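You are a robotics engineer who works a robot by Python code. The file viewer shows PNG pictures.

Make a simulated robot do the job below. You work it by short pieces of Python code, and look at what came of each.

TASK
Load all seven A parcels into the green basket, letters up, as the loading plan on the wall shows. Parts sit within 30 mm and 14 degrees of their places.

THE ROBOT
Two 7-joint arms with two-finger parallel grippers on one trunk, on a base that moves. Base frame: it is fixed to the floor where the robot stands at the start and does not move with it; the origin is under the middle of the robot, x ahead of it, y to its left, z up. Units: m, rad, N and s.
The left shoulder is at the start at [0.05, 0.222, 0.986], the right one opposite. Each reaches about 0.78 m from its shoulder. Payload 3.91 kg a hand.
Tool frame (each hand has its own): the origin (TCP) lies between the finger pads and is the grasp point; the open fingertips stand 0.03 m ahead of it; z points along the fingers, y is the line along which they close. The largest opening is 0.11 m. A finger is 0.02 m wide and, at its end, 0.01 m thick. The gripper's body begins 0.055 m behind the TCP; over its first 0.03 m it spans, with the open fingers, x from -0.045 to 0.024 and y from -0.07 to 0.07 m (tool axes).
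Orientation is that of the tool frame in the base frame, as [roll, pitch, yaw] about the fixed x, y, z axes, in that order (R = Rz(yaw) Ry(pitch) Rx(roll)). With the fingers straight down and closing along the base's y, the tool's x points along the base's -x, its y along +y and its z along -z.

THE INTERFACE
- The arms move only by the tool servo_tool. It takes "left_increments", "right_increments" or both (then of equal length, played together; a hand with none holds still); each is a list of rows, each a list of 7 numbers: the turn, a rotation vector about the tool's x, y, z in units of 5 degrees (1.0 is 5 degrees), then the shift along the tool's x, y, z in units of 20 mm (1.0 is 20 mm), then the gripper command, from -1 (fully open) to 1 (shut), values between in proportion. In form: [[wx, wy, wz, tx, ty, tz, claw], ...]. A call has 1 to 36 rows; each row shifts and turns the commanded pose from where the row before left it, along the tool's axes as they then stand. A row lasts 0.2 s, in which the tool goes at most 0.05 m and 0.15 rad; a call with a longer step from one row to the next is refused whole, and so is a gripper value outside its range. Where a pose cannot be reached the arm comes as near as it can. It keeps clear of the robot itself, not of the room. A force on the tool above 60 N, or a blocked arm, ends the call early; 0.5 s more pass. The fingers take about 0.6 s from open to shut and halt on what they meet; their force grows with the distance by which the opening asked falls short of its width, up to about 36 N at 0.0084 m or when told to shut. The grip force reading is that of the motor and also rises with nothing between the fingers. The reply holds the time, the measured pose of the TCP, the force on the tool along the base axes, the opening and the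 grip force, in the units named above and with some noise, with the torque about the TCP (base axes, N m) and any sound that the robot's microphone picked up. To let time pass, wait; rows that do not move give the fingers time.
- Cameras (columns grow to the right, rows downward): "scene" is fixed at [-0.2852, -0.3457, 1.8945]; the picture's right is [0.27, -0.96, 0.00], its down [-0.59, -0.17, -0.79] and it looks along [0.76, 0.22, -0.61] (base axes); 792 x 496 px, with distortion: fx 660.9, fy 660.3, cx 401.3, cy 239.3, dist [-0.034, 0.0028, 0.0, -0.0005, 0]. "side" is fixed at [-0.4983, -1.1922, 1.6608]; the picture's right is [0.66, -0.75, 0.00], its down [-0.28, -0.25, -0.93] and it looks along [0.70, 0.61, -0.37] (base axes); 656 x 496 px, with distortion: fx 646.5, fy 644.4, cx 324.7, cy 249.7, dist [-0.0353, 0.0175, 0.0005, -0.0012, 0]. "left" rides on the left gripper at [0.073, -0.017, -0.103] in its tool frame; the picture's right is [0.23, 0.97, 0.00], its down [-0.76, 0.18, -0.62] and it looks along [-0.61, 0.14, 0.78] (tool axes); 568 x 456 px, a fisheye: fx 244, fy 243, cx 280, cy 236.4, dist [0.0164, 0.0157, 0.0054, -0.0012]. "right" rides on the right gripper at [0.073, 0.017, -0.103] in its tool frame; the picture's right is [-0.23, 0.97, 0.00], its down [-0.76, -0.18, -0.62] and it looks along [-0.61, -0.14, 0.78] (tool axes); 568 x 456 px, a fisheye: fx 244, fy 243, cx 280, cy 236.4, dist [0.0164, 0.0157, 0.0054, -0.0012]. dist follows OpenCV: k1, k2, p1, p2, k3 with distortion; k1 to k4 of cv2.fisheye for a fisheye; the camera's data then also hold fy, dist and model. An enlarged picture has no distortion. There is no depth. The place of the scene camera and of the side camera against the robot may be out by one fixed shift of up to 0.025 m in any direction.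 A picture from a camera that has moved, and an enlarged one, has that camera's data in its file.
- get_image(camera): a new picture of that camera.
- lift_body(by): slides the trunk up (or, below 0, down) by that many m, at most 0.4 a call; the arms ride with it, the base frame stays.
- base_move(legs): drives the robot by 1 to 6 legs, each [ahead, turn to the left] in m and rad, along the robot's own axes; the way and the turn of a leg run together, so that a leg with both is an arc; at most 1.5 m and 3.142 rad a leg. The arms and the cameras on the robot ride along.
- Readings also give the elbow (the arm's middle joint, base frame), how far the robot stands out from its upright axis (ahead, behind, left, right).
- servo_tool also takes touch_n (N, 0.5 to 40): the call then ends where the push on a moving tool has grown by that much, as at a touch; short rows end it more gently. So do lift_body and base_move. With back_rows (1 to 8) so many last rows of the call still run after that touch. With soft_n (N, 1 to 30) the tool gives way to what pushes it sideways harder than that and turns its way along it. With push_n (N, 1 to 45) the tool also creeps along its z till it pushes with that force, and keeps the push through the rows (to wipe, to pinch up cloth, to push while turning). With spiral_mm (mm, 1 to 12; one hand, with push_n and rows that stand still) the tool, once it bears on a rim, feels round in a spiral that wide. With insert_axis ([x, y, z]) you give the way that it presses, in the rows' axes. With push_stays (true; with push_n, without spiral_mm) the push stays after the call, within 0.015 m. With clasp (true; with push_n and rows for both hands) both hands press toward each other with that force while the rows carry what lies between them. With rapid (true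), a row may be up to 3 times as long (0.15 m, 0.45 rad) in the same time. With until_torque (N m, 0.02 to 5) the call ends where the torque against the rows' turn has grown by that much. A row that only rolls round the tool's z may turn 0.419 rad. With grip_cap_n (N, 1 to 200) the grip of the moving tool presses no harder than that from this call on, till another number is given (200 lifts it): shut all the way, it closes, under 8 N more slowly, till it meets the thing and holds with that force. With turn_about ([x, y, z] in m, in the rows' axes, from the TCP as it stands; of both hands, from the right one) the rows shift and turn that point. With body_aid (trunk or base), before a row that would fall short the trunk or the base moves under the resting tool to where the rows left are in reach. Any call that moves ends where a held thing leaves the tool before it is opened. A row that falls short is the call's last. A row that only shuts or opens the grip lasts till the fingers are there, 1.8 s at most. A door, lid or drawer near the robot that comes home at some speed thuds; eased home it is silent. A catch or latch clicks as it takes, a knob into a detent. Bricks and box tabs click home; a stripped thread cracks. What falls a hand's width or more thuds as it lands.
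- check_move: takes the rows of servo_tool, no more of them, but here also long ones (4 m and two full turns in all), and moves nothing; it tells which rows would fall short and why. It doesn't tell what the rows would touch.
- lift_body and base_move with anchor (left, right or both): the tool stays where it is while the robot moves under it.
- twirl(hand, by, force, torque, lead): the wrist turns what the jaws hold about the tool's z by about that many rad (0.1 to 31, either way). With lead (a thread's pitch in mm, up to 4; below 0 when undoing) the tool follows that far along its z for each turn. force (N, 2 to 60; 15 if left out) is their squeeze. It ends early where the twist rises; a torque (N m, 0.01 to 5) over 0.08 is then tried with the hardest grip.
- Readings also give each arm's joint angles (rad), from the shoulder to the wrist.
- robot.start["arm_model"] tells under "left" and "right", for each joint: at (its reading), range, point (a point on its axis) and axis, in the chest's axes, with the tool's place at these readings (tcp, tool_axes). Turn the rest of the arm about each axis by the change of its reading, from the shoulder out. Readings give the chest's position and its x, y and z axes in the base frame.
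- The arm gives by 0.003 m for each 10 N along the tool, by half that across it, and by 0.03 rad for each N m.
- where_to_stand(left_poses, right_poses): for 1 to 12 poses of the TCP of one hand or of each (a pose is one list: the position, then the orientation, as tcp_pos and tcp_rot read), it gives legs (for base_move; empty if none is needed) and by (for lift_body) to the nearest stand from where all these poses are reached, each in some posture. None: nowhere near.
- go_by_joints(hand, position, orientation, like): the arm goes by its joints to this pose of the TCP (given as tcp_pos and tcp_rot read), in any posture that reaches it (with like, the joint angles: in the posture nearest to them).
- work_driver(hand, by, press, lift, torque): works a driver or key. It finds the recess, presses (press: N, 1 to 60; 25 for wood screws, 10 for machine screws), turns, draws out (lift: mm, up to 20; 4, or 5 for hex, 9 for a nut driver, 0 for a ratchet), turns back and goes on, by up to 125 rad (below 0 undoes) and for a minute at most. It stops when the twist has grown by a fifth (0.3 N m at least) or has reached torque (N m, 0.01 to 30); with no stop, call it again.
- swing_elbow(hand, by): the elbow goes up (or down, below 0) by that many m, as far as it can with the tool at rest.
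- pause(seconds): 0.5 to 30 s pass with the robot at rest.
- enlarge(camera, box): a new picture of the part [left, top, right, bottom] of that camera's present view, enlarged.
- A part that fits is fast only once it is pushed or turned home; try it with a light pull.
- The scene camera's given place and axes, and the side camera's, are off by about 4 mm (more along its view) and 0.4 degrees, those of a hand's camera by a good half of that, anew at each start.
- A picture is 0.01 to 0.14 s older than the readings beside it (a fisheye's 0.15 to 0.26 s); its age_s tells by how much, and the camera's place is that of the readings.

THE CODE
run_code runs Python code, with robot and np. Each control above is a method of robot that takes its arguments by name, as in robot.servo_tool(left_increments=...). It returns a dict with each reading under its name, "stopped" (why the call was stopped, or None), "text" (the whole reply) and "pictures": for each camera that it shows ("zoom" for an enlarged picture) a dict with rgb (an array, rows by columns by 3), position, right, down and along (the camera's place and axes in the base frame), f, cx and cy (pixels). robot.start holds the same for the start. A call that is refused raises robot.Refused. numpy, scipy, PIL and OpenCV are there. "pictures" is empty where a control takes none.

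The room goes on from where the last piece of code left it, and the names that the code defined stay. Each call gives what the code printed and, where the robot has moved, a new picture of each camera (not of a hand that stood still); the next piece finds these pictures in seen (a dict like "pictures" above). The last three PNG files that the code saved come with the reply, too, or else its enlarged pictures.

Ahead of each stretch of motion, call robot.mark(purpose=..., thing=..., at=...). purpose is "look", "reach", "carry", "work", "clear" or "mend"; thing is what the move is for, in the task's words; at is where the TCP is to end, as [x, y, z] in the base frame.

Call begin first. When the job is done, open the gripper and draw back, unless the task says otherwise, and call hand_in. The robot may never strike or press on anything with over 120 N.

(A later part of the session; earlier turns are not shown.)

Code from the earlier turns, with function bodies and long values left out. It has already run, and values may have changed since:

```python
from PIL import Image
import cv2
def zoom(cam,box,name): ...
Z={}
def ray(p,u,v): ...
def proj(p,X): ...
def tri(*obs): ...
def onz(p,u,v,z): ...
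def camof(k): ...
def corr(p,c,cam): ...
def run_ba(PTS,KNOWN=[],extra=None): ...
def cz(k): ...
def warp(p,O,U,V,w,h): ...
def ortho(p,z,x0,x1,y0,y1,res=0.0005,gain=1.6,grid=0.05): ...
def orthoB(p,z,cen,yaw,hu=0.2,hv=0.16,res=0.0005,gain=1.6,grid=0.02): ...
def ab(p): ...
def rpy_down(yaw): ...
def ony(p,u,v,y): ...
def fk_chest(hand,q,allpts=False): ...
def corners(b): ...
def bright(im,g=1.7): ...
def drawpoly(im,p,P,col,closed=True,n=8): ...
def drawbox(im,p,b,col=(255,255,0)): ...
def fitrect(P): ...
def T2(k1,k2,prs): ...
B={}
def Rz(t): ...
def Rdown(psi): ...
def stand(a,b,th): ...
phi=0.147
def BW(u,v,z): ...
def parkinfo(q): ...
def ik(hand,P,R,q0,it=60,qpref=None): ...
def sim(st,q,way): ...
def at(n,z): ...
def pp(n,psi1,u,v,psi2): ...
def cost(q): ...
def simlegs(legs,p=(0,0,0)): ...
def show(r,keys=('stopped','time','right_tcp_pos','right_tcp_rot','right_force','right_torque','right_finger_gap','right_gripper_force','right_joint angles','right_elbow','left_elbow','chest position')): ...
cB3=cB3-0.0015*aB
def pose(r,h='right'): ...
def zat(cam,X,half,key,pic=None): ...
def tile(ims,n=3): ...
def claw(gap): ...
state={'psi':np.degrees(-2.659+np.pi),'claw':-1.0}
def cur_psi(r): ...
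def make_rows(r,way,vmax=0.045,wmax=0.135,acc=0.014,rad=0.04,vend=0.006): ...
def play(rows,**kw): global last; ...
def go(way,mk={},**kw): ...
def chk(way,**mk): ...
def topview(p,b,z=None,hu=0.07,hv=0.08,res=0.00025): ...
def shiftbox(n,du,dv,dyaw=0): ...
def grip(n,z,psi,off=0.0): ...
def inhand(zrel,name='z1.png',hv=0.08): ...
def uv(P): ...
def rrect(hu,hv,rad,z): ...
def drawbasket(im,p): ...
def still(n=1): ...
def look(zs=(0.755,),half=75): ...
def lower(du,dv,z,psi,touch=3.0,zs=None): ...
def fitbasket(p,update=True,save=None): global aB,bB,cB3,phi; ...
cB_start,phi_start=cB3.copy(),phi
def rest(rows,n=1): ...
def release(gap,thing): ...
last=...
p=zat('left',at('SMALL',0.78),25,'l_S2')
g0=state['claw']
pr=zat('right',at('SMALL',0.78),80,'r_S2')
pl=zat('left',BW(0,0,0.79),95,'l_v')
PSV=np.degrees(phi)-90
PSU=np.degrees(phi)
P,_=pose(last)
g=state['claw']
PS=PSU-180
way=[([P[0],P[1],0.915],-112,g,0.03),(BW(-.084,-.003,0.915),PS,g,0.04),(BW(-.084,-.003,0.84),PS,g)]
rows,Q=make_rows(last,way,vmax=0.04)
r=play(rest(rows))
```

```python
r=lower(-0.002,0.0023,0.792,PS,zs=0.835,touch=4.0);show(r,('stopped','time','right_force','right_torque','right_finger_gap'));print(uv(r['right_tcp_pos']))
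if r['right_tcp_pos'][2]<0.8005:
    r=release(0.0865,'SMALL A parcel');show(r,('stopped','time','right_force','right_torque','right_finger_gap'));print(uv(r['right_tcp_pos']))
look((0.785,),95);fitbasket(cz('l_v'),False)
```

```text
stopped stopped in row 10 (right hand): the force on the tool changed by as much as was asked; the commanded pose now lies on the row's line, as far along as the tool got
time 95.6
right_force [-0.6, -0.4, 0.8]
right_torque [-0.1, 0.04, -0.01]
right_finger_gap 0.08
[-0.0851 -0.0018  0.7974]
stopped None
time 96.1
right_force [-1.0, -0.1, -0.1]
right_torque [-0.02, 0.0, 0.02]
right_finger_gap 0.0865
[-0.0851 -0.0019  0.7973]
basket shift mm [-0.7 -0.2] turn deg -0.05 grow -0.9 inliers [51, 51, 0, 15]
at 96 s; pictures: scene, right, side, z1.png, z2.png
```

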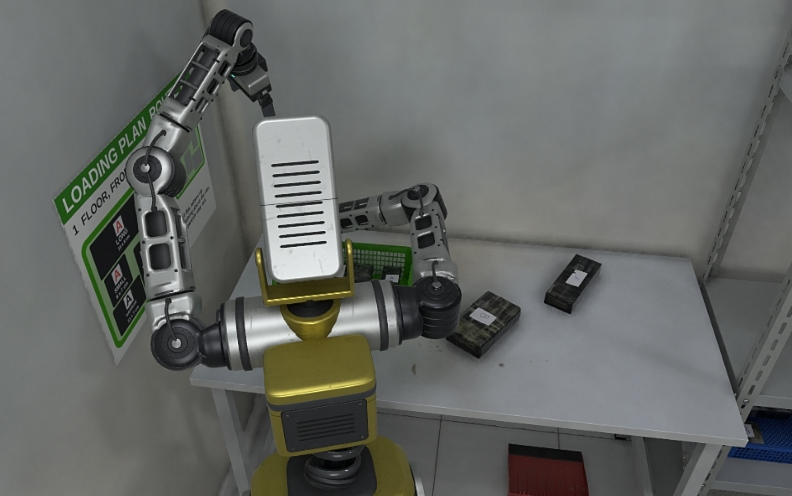

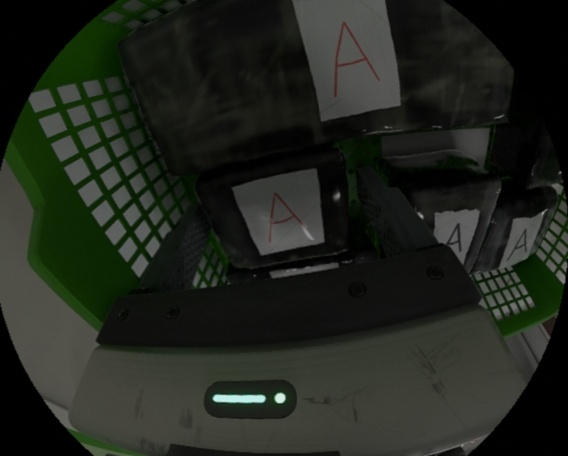

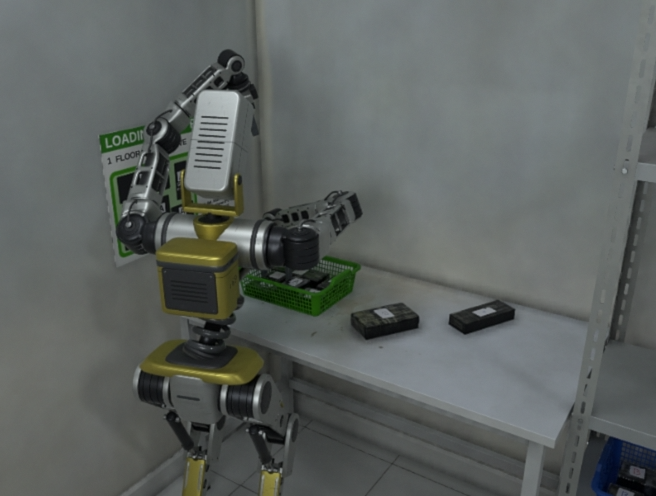

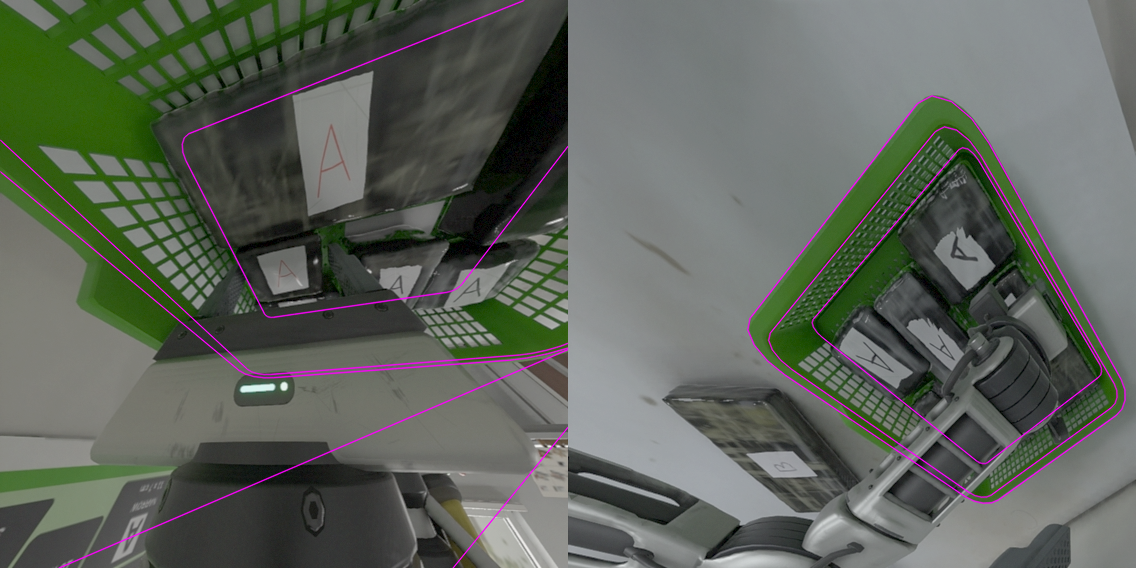

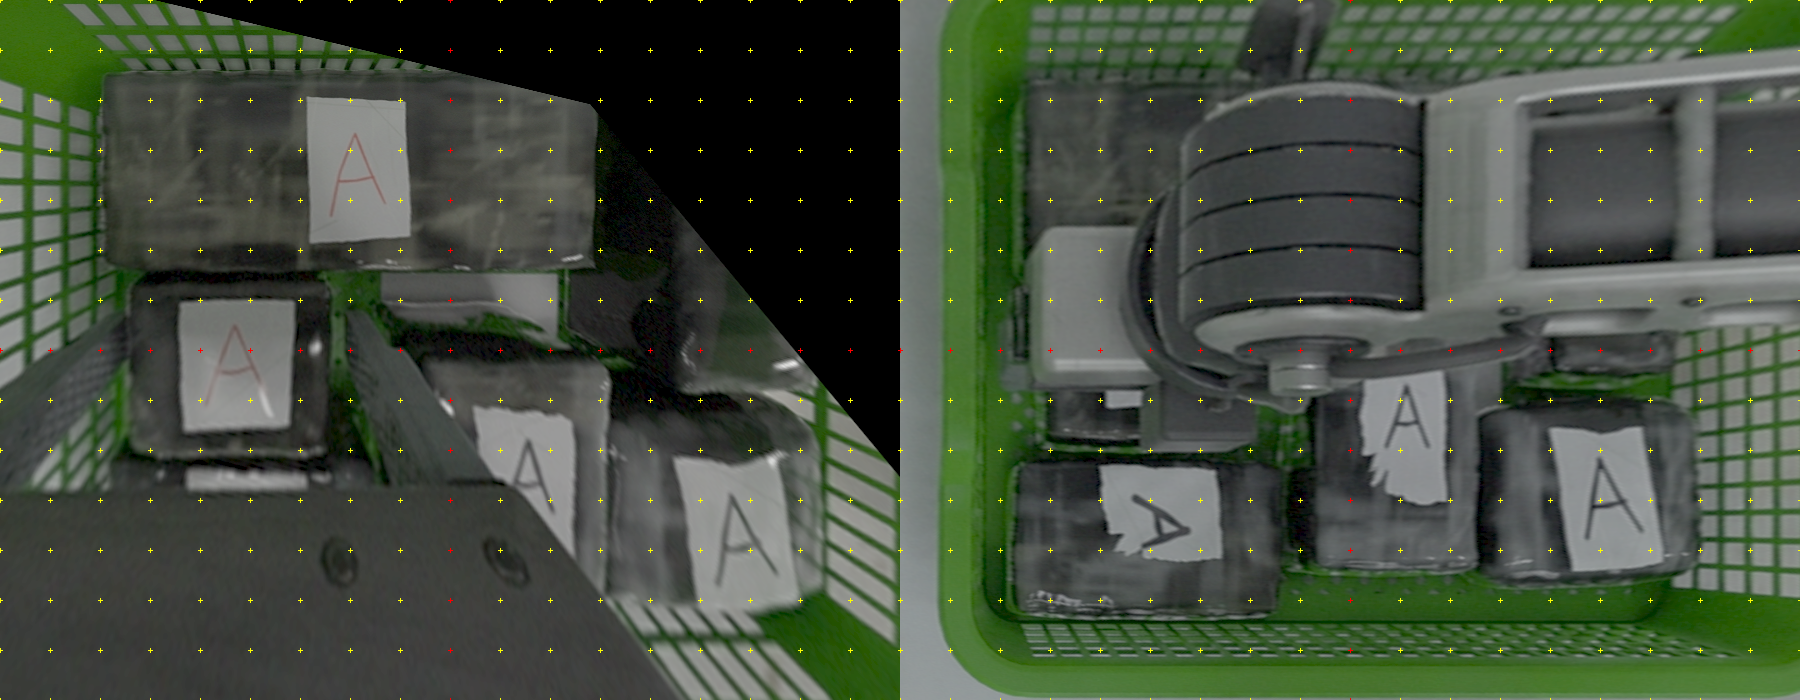

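```python
B['FLAT'][:2]+=[0.002,0.001]
P,_=pose(last);g0=state['claw'];g=claw(0.105)
way=[([P[0],P[1],0.91],PS,g0,0.05),(BW(0.24,0.06,0.91),-185,claw(0.096)),(at('FLAT',0.875),-199,g,0.04),(at('FLAT',0.792),-199,g)]
chk(way[:-1]+[(at('FLAT',0.792),-199,g,0.001),(at('FLAT',0.87),-199,g),(BW(0.28,0.08,0.925),-240,g),(BW(-.039,.063,0.925),PSV-180,g,0.001),(BW(-.039,.063,0.83),PSV-180,g)])
robot.mark(purpose='reach',thing='FLAT A parcel',at=at('FLAT',0.792))
rows,Q=make_rows(last,way);r=play(rows);show(r,('stopped','right_tcp_pos','right_force','right_finger_gap'))
if r['stopped'] is None and np.linalg.norm(np.array(r['right_tcp_pos'])-at('FLAT',0.792))<0.008:
    r=play([[0,0,0,0,0,0,claw(0.0655)]]*2);show(r)
inhand([-0.007,-0.025],hv=0.11)
pl=zat('left',BW(0,0,0.79),95,'l_v');fitbasket(pl,False)
Image.fromarray(np.hstack([orthoB(pl,z,cB3,phi,hu=0.18,hv=0.14,res=0.0004,gain=1.9) for z in(0.785,)])).save('z2.png')
Z['l_floor']=Z['l_v']
```

```text
15 every row is in reach
stopped None
right_tcp_pos [1.0766, -0.4162, 0.7912]
right_force [-0.7, 0.1, 0.6]
right_finger_gap 0.1045
stopped None
time 101.9
right_tcp_pos [1.0766, -0.4161, 0.7914]
right_tcp_rot [3.141, 0.004, -0.332]
right_force [0.2, -0.1, 0.1]
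right_torque [0.05, 0.17, 0.04]
right_finger_gap 0.074
right_gripper_force 30.6
right_joint angles [1.585, 1.274, -2.044, 0.702, -1.206, 1.286, 0.188]
right_elbow [0.805, -0.3573, 1.0596]
left_elbow [0.5501, 0.3432, 1.2759]
chest position [0.4345, 0.0148, 1.0652]
basket shift mm [-0.5 -0.1] turn deg -0.05 grow -0.8 inliers [51, 51, 8, 15]
at 102 s; pictures: scene, right, side, z1.png, z2.png
```

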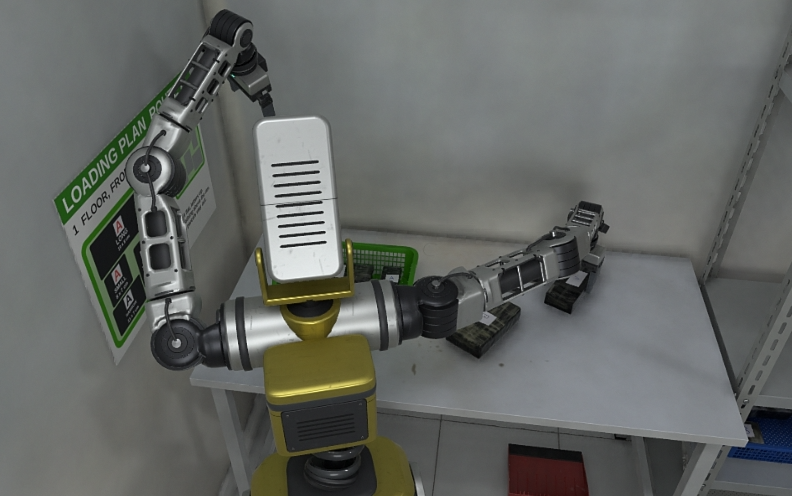

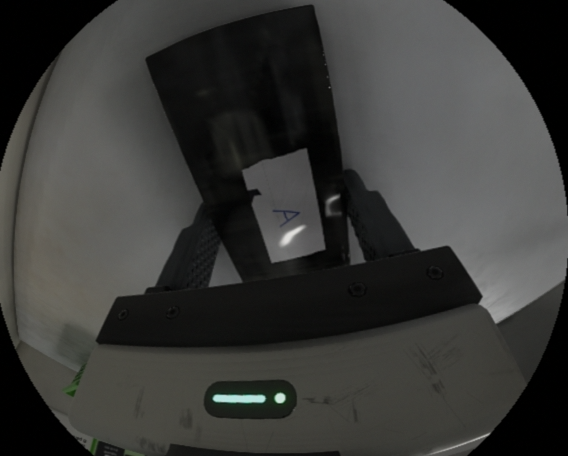

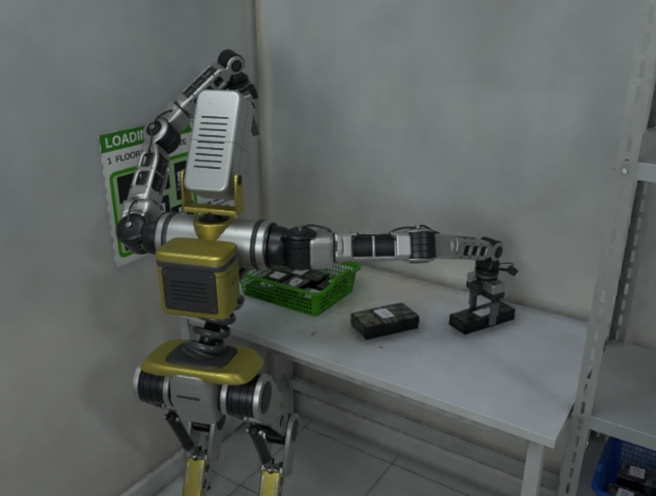

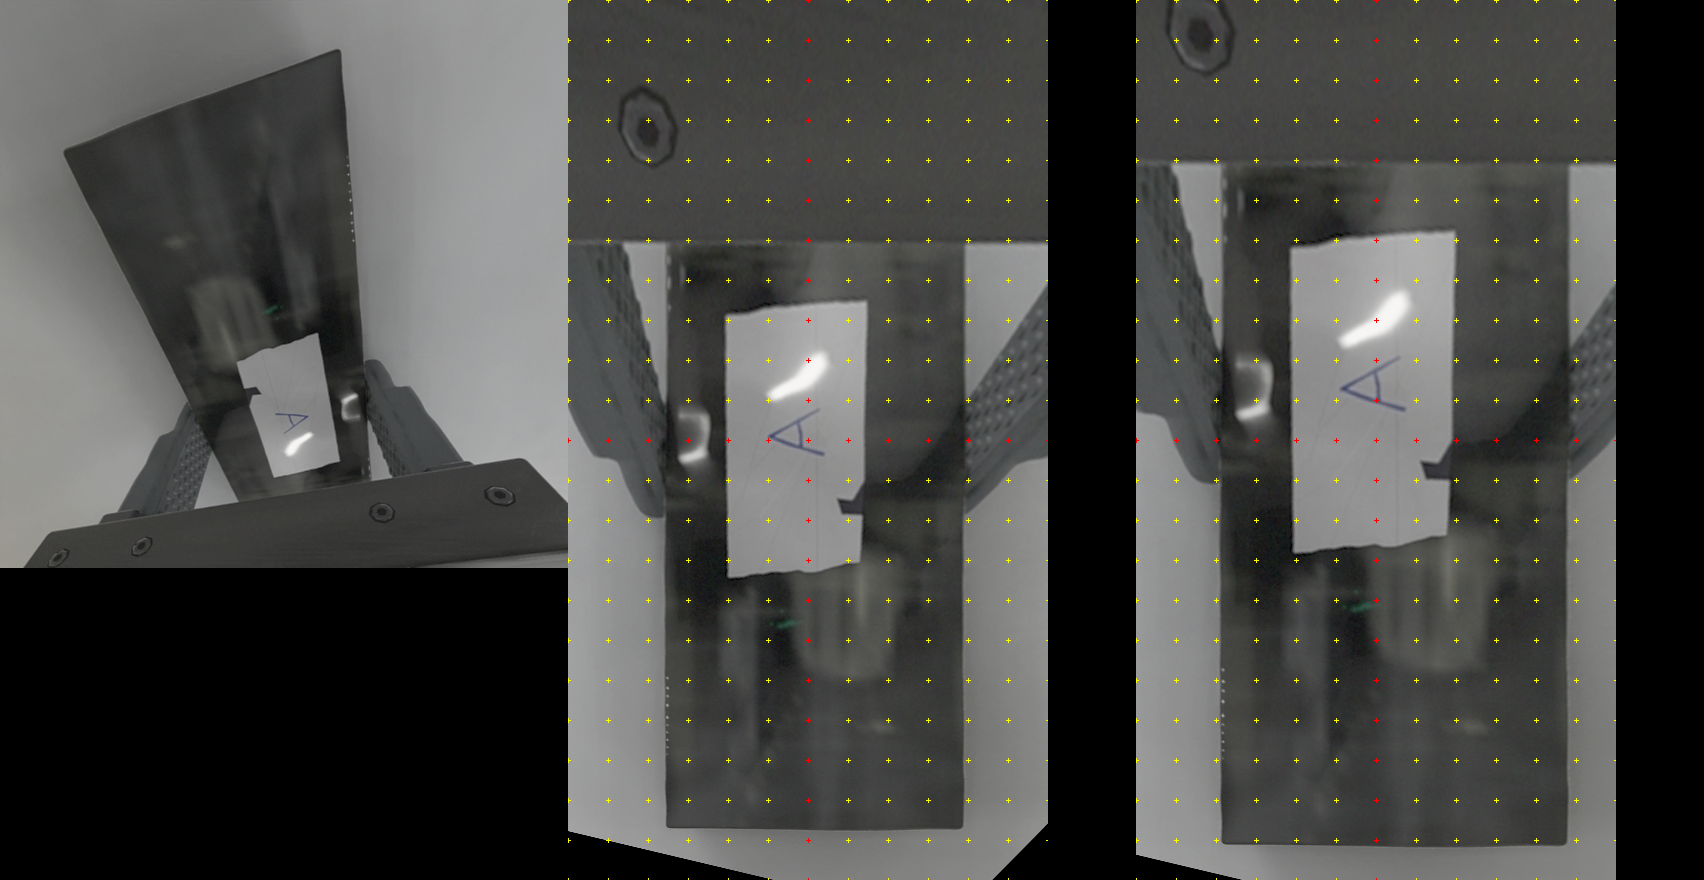

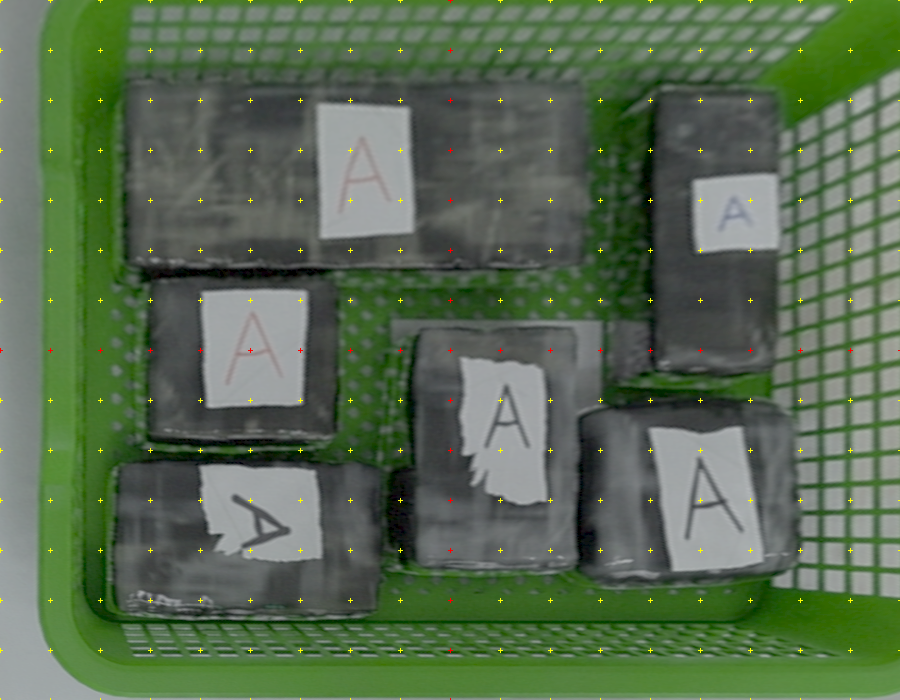

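```python
PF=PSV-180
robot.mark(purpose='carry',thing='FLAT A parcel',at=BW(-.037,.063,0.8325).tolist())
P,_=pose(last);g=state['claw']
way=[(P+[0,0,0.08],-200,g,0.045),(BW(0.30,0.085,0.92),-236,g),(BW(-.037,.063,0.92),PF,g,0.03),(BW(-.037,.063,0.852),PF,g)]
rows,Q=make_rows(last,way)
t=robot.check_move(right_increments=rows)['text'];print(len(rows),t)
if 'every row' in t:
    r=play(rows);show(r);U=uv(r['right_tcp_pos']);print(U,state)
    if r['stopped'] is None and abs(state['psi']-PF)<2 and np.hypot(U[0]+.037,U[1]-.063)<0.006:
        r=lower(-.037-U[0],.063-U[1],0.826,PF,zs=U[2]-0.005);show(r,('stopped','time','right_force','right_torque','right_finger_gap'));print(uv(r['right_tcp_pos']))
    look((0.826,),95);fitbasket(cz('l_v'),False)
```

```text
20 every row is in reach
stopped None
time 106.4
right_tcp_pos [0.9161, 0.1684, 0.8535]
right_tcp_rot [-3.139, -0.002, -1.416]
right_force [-0.2, 0.4, -2.4]
right_torque [0.01, 0.0, 0.0]
right_finger_gap 0.074
right_gripper_force 30.3
right_joint angles [1.756, 0.368, -1.925, 1.431, -1.354, 1.318, 2.902]
right_elbow [0.8714, -0.1092, 1.1082]
left_elbow [0.5526, 0.3439, 1.2795]
chest position [0.4346, 0.0148, 1.0649]
[-0.0353  0.0612  0.8535] {'psi': np.float64(-261.13052669384007), 'claw': -0.19090909090909092}
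stopped stopped in row 5 (right hand): the force on the tool changed by as much as was asked; the commanded pose now lies on the row's line, as far along as the tool got
time 107.9
right_force [-0.1, 0.4, -1.5]
right_torque [0.01, -0.02, 0.02]
right_finger_gap 0.074
[-0.0387  0.0632  0.8359]
basket shift mm [-0.6 -0.2] turn deg -0.01 grow -0.9 inliers [17, 51, 0, 15]
at 108 s; pictures: scene, right, side, z1.png, z2.png
```

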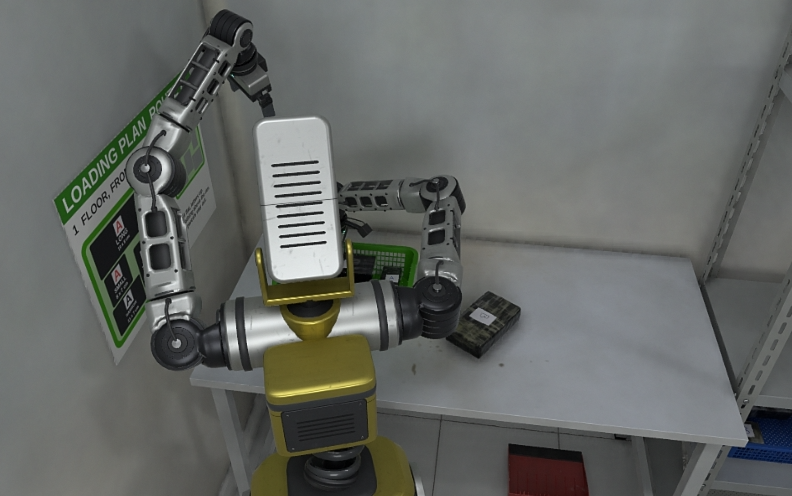

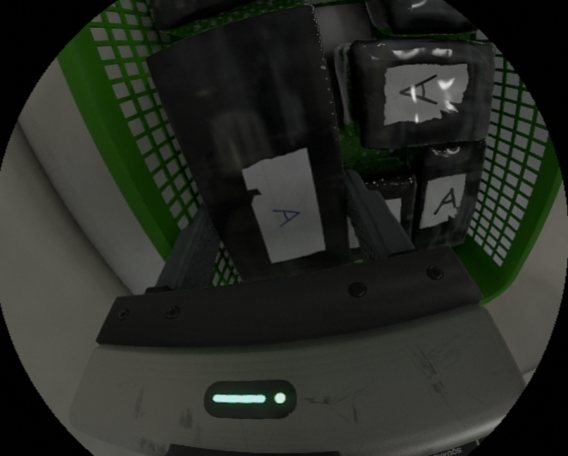

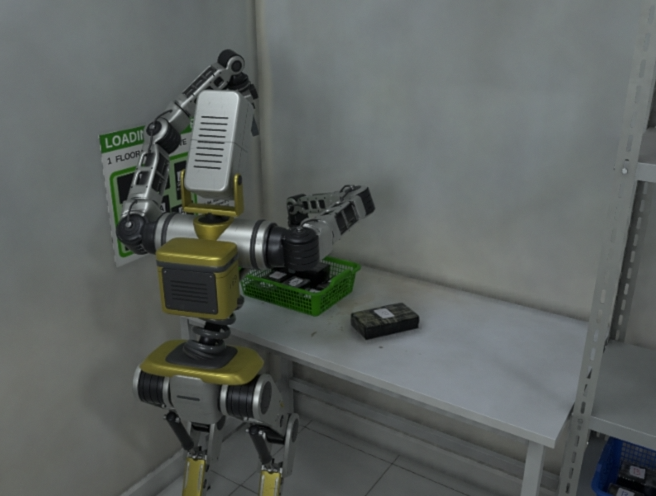

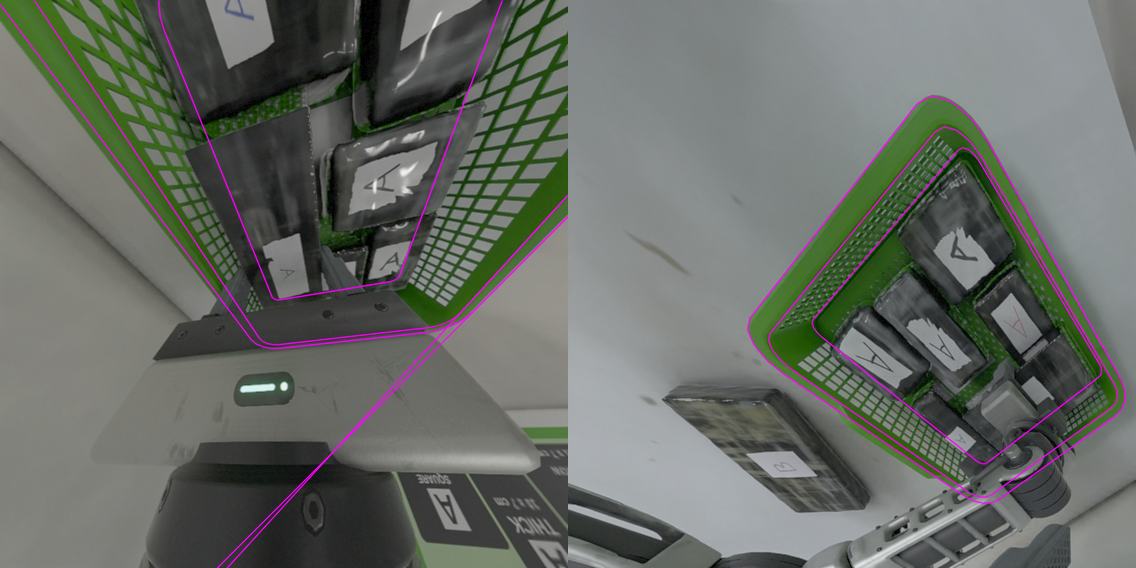

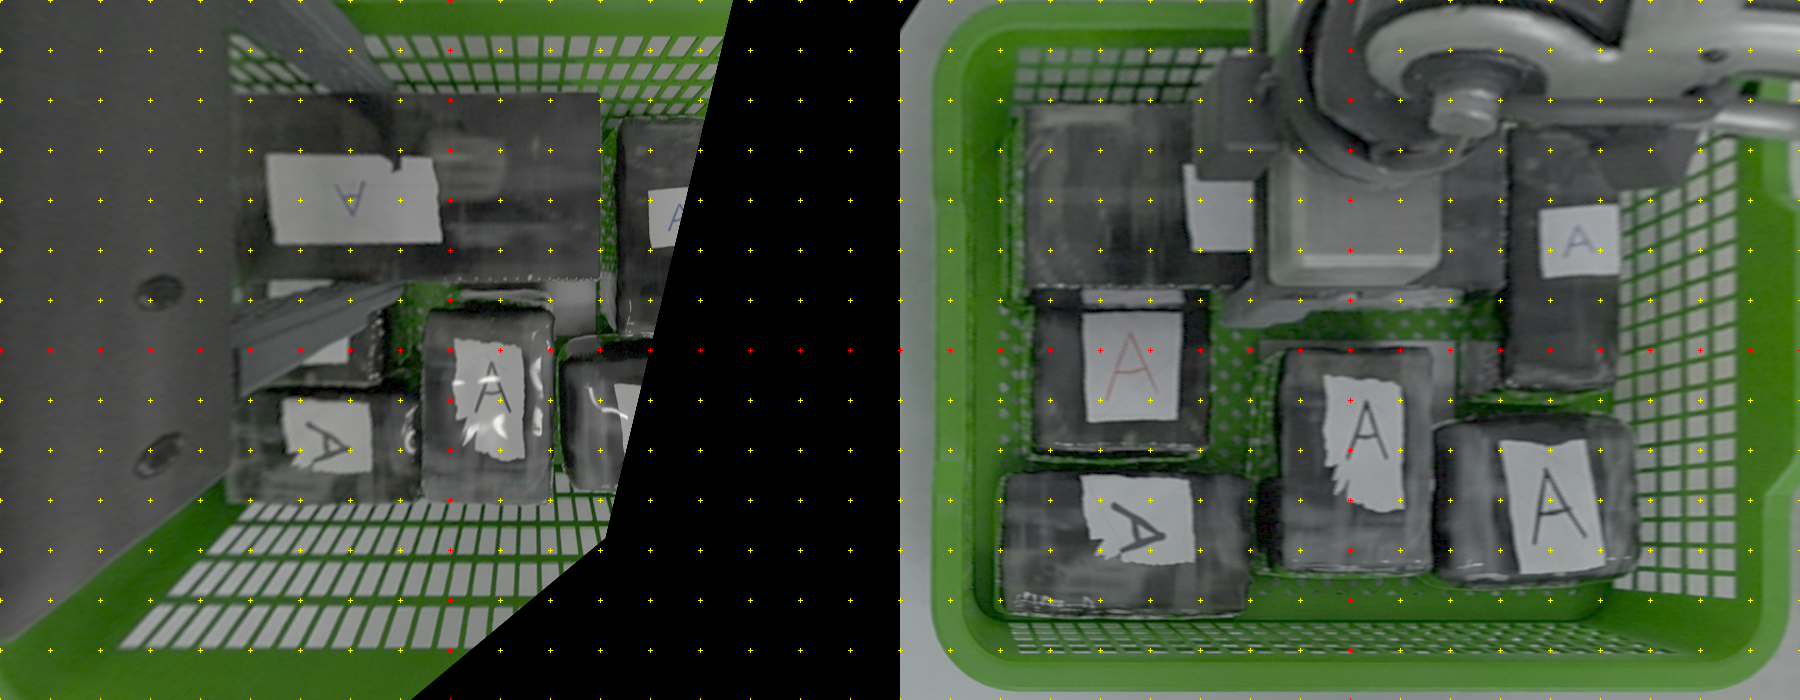

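```python
r=release(0.0815,'FLAT A parcel');show(r,('stopped','right_force','right_finger_gap'))
P,_=pose(last);g0=state['claw'];E=BW(0.21,0.03,0.975)
if r['right_finger_gap']>0.078:
    robot.mark(purpose='clear',thing='FLAT A parcel',at=E.tolist())
    rows,Q=make_rows(last,[([P[0],P[1],0.87],PF,g0,0.002),([P[0],P[1],0.94],PF,claw(0.09),0.05),(E,PF,-1)])
    r=play(rest(rows));show(r)
pl=zat('left',BW(0,0,0.79),95,'l_v');fitbasket(pl)
print('basket moved',cB3-cB_start,np.degrees(phi-phi_start))
PLAN={'LONG':(-41.2,71.5,190,78,.785),'SLIM':(102.7,45.2,52,116,.797),'SMALL':(-89.9,-5.9,80,69,.79),'NARROW':(-81.9,-76.6,111,65,.785),'THICK':(11.4,-35.6,67,99,.803),'SQUARE':(95.7,-67.6,93,77,.785),'FLAT':(-39,69.5,194,73,.828)}
im=orthoB(pl,0.80,cB3,phi,hu=0.19,hv=0.15,res=0.0004,gain=1.9,grid=0)
cam=np.array(pl['position'])
for n,(u,v,w,hh,z) in PLAN.items():
    if n=='LONG': continue
    pts=[]
    for su,sv in[(1,1),(-1,1),(-1,-1),(1,-1)]:
        X=BW((u+su*w/2)/1e3,(v+sv*hh/2)/1e3,z);X=cam+(X-cam)*(0.80-cam[2])/(z-cam[2]);q=uv(X);pts.append([(q[0]+0.19)/0.0004,(0.15-q[1])/0.0004])
    cv2.polylines(im,[np.round(pts).astype(np.int32)],True,(255,255,0),1)
Image.fromarray(im).save('z1.png')
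ps=zat('side',BW(0,0,0.8),65,'d_end');Image.fromarray(bright(ps['rgb'])).save('z2.png')
pc=zat('scene',BW(0.2,0,0.8),95,'s_end');im=bright(pc['rgb']);drawbox(im,pc,B['B'])
Image.fromarray(tile([im]+[orthoB(q,0.830,BW(-.039,.063,0),phi,hu=0.12,hv=0.06,res=0.0003,gain=2,grid=0.01) for q in(pl,ps)],2)).save('z3.png')
```

```text
stopped None
right_force [-0.2, -0.7, -0.5]
right_finger_gap 0.0818
stopped None
time 111.2
right_tcp_pos [0.9239, -0.0794, 0.975]
right_tcp_rot [3.138, 0.007, -1.415]
right_force [0.0, -0.2, 0.1]
right_torque [0.01, -0.01, 0.0]
right_finger_gap 0.109
right_gripper_force 0.1
right_joint angles [2.114, 1.18, -1.876, 1.937, -1.306, 1.684, 2.639]
right_elbow [0.8104, -0.3399, 1.1255]
left_elbow [0.5508, 0.345, 1.2787]
chest position [0.4345, 0.0148, 1.065]
basket shift mm [-0.6 -0.1] turn deg -0.05 grow -0.8 inliers [51, 51, 3, 15]
basket moved [-0.0106  0.0012  0.    ] 0.3447345693495909
at 111 s; pictures: scene, right, side, z1.png, z2.png, z3.png
```

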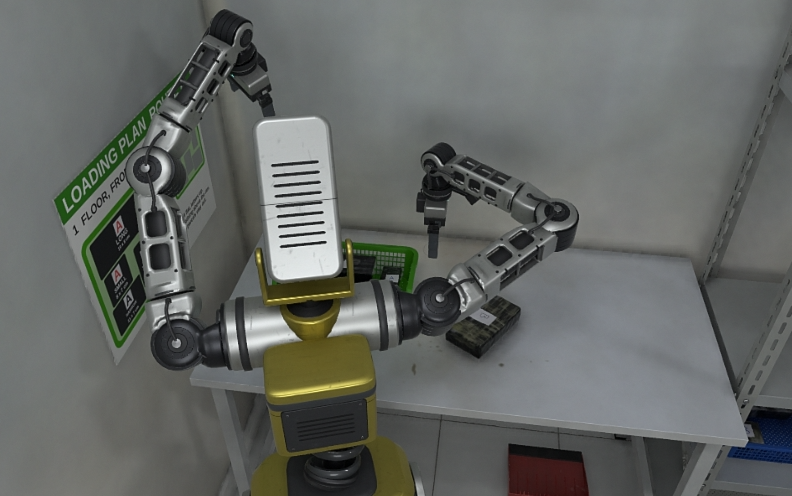

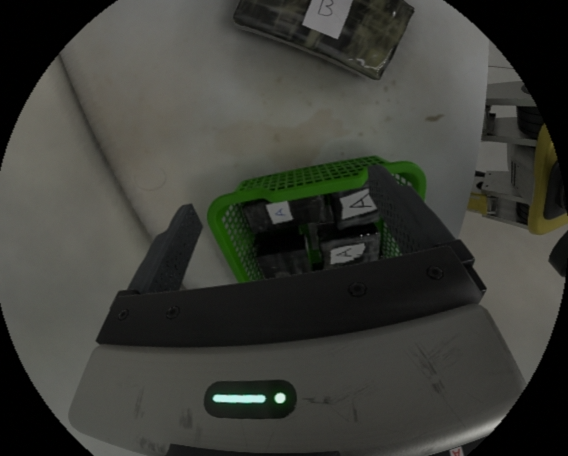

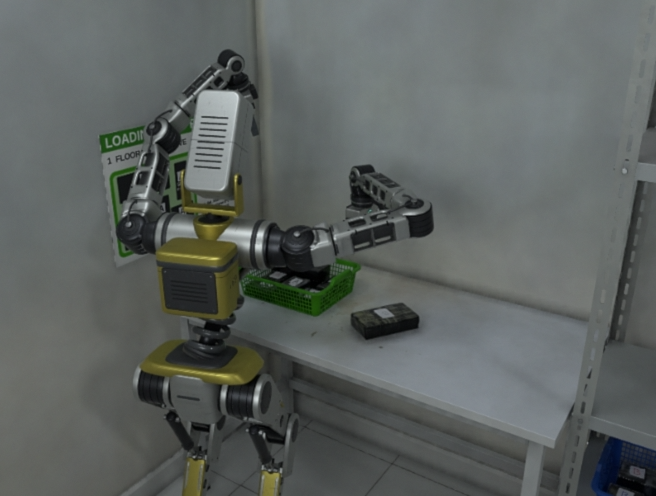

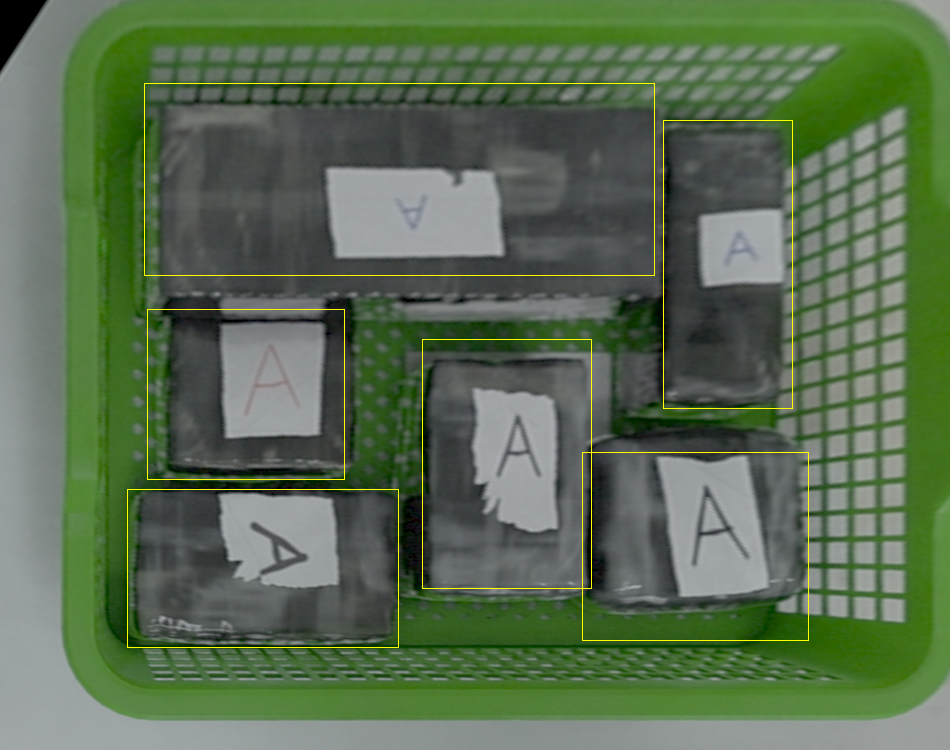

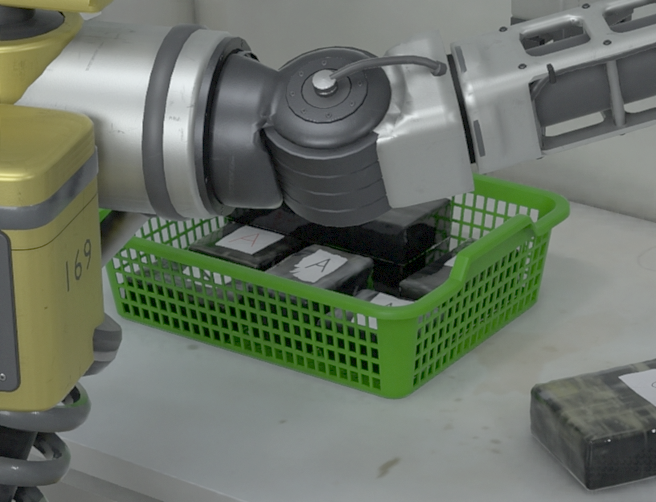

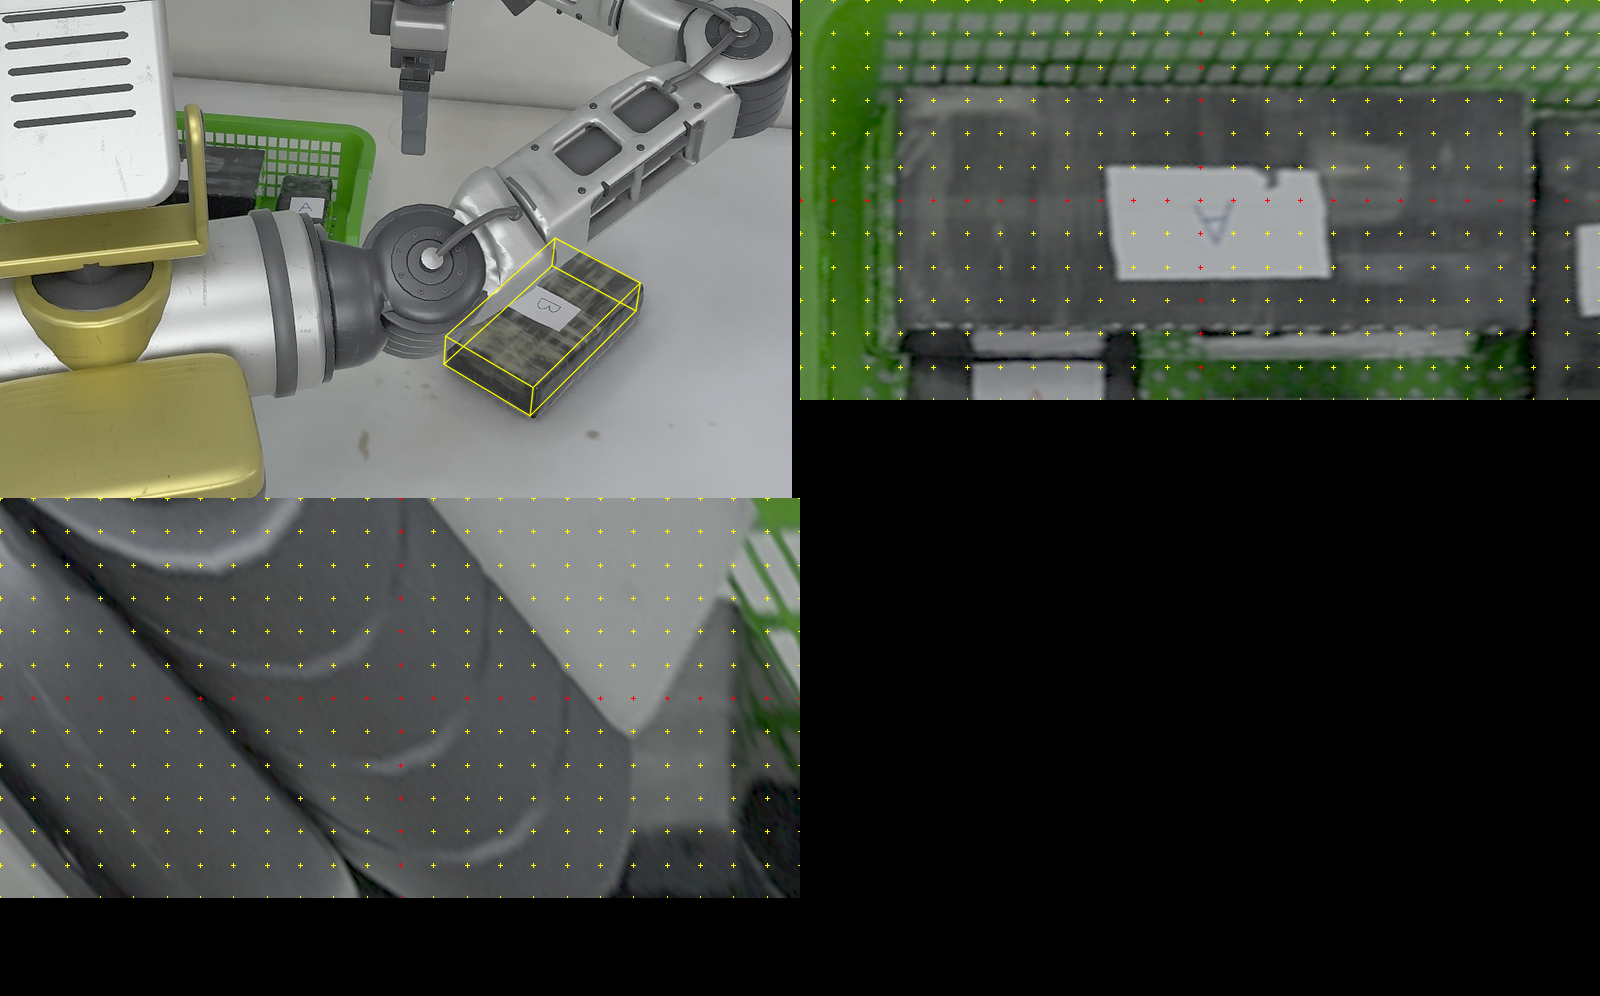

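Request:
hand_in()

```text
Handed in.
```

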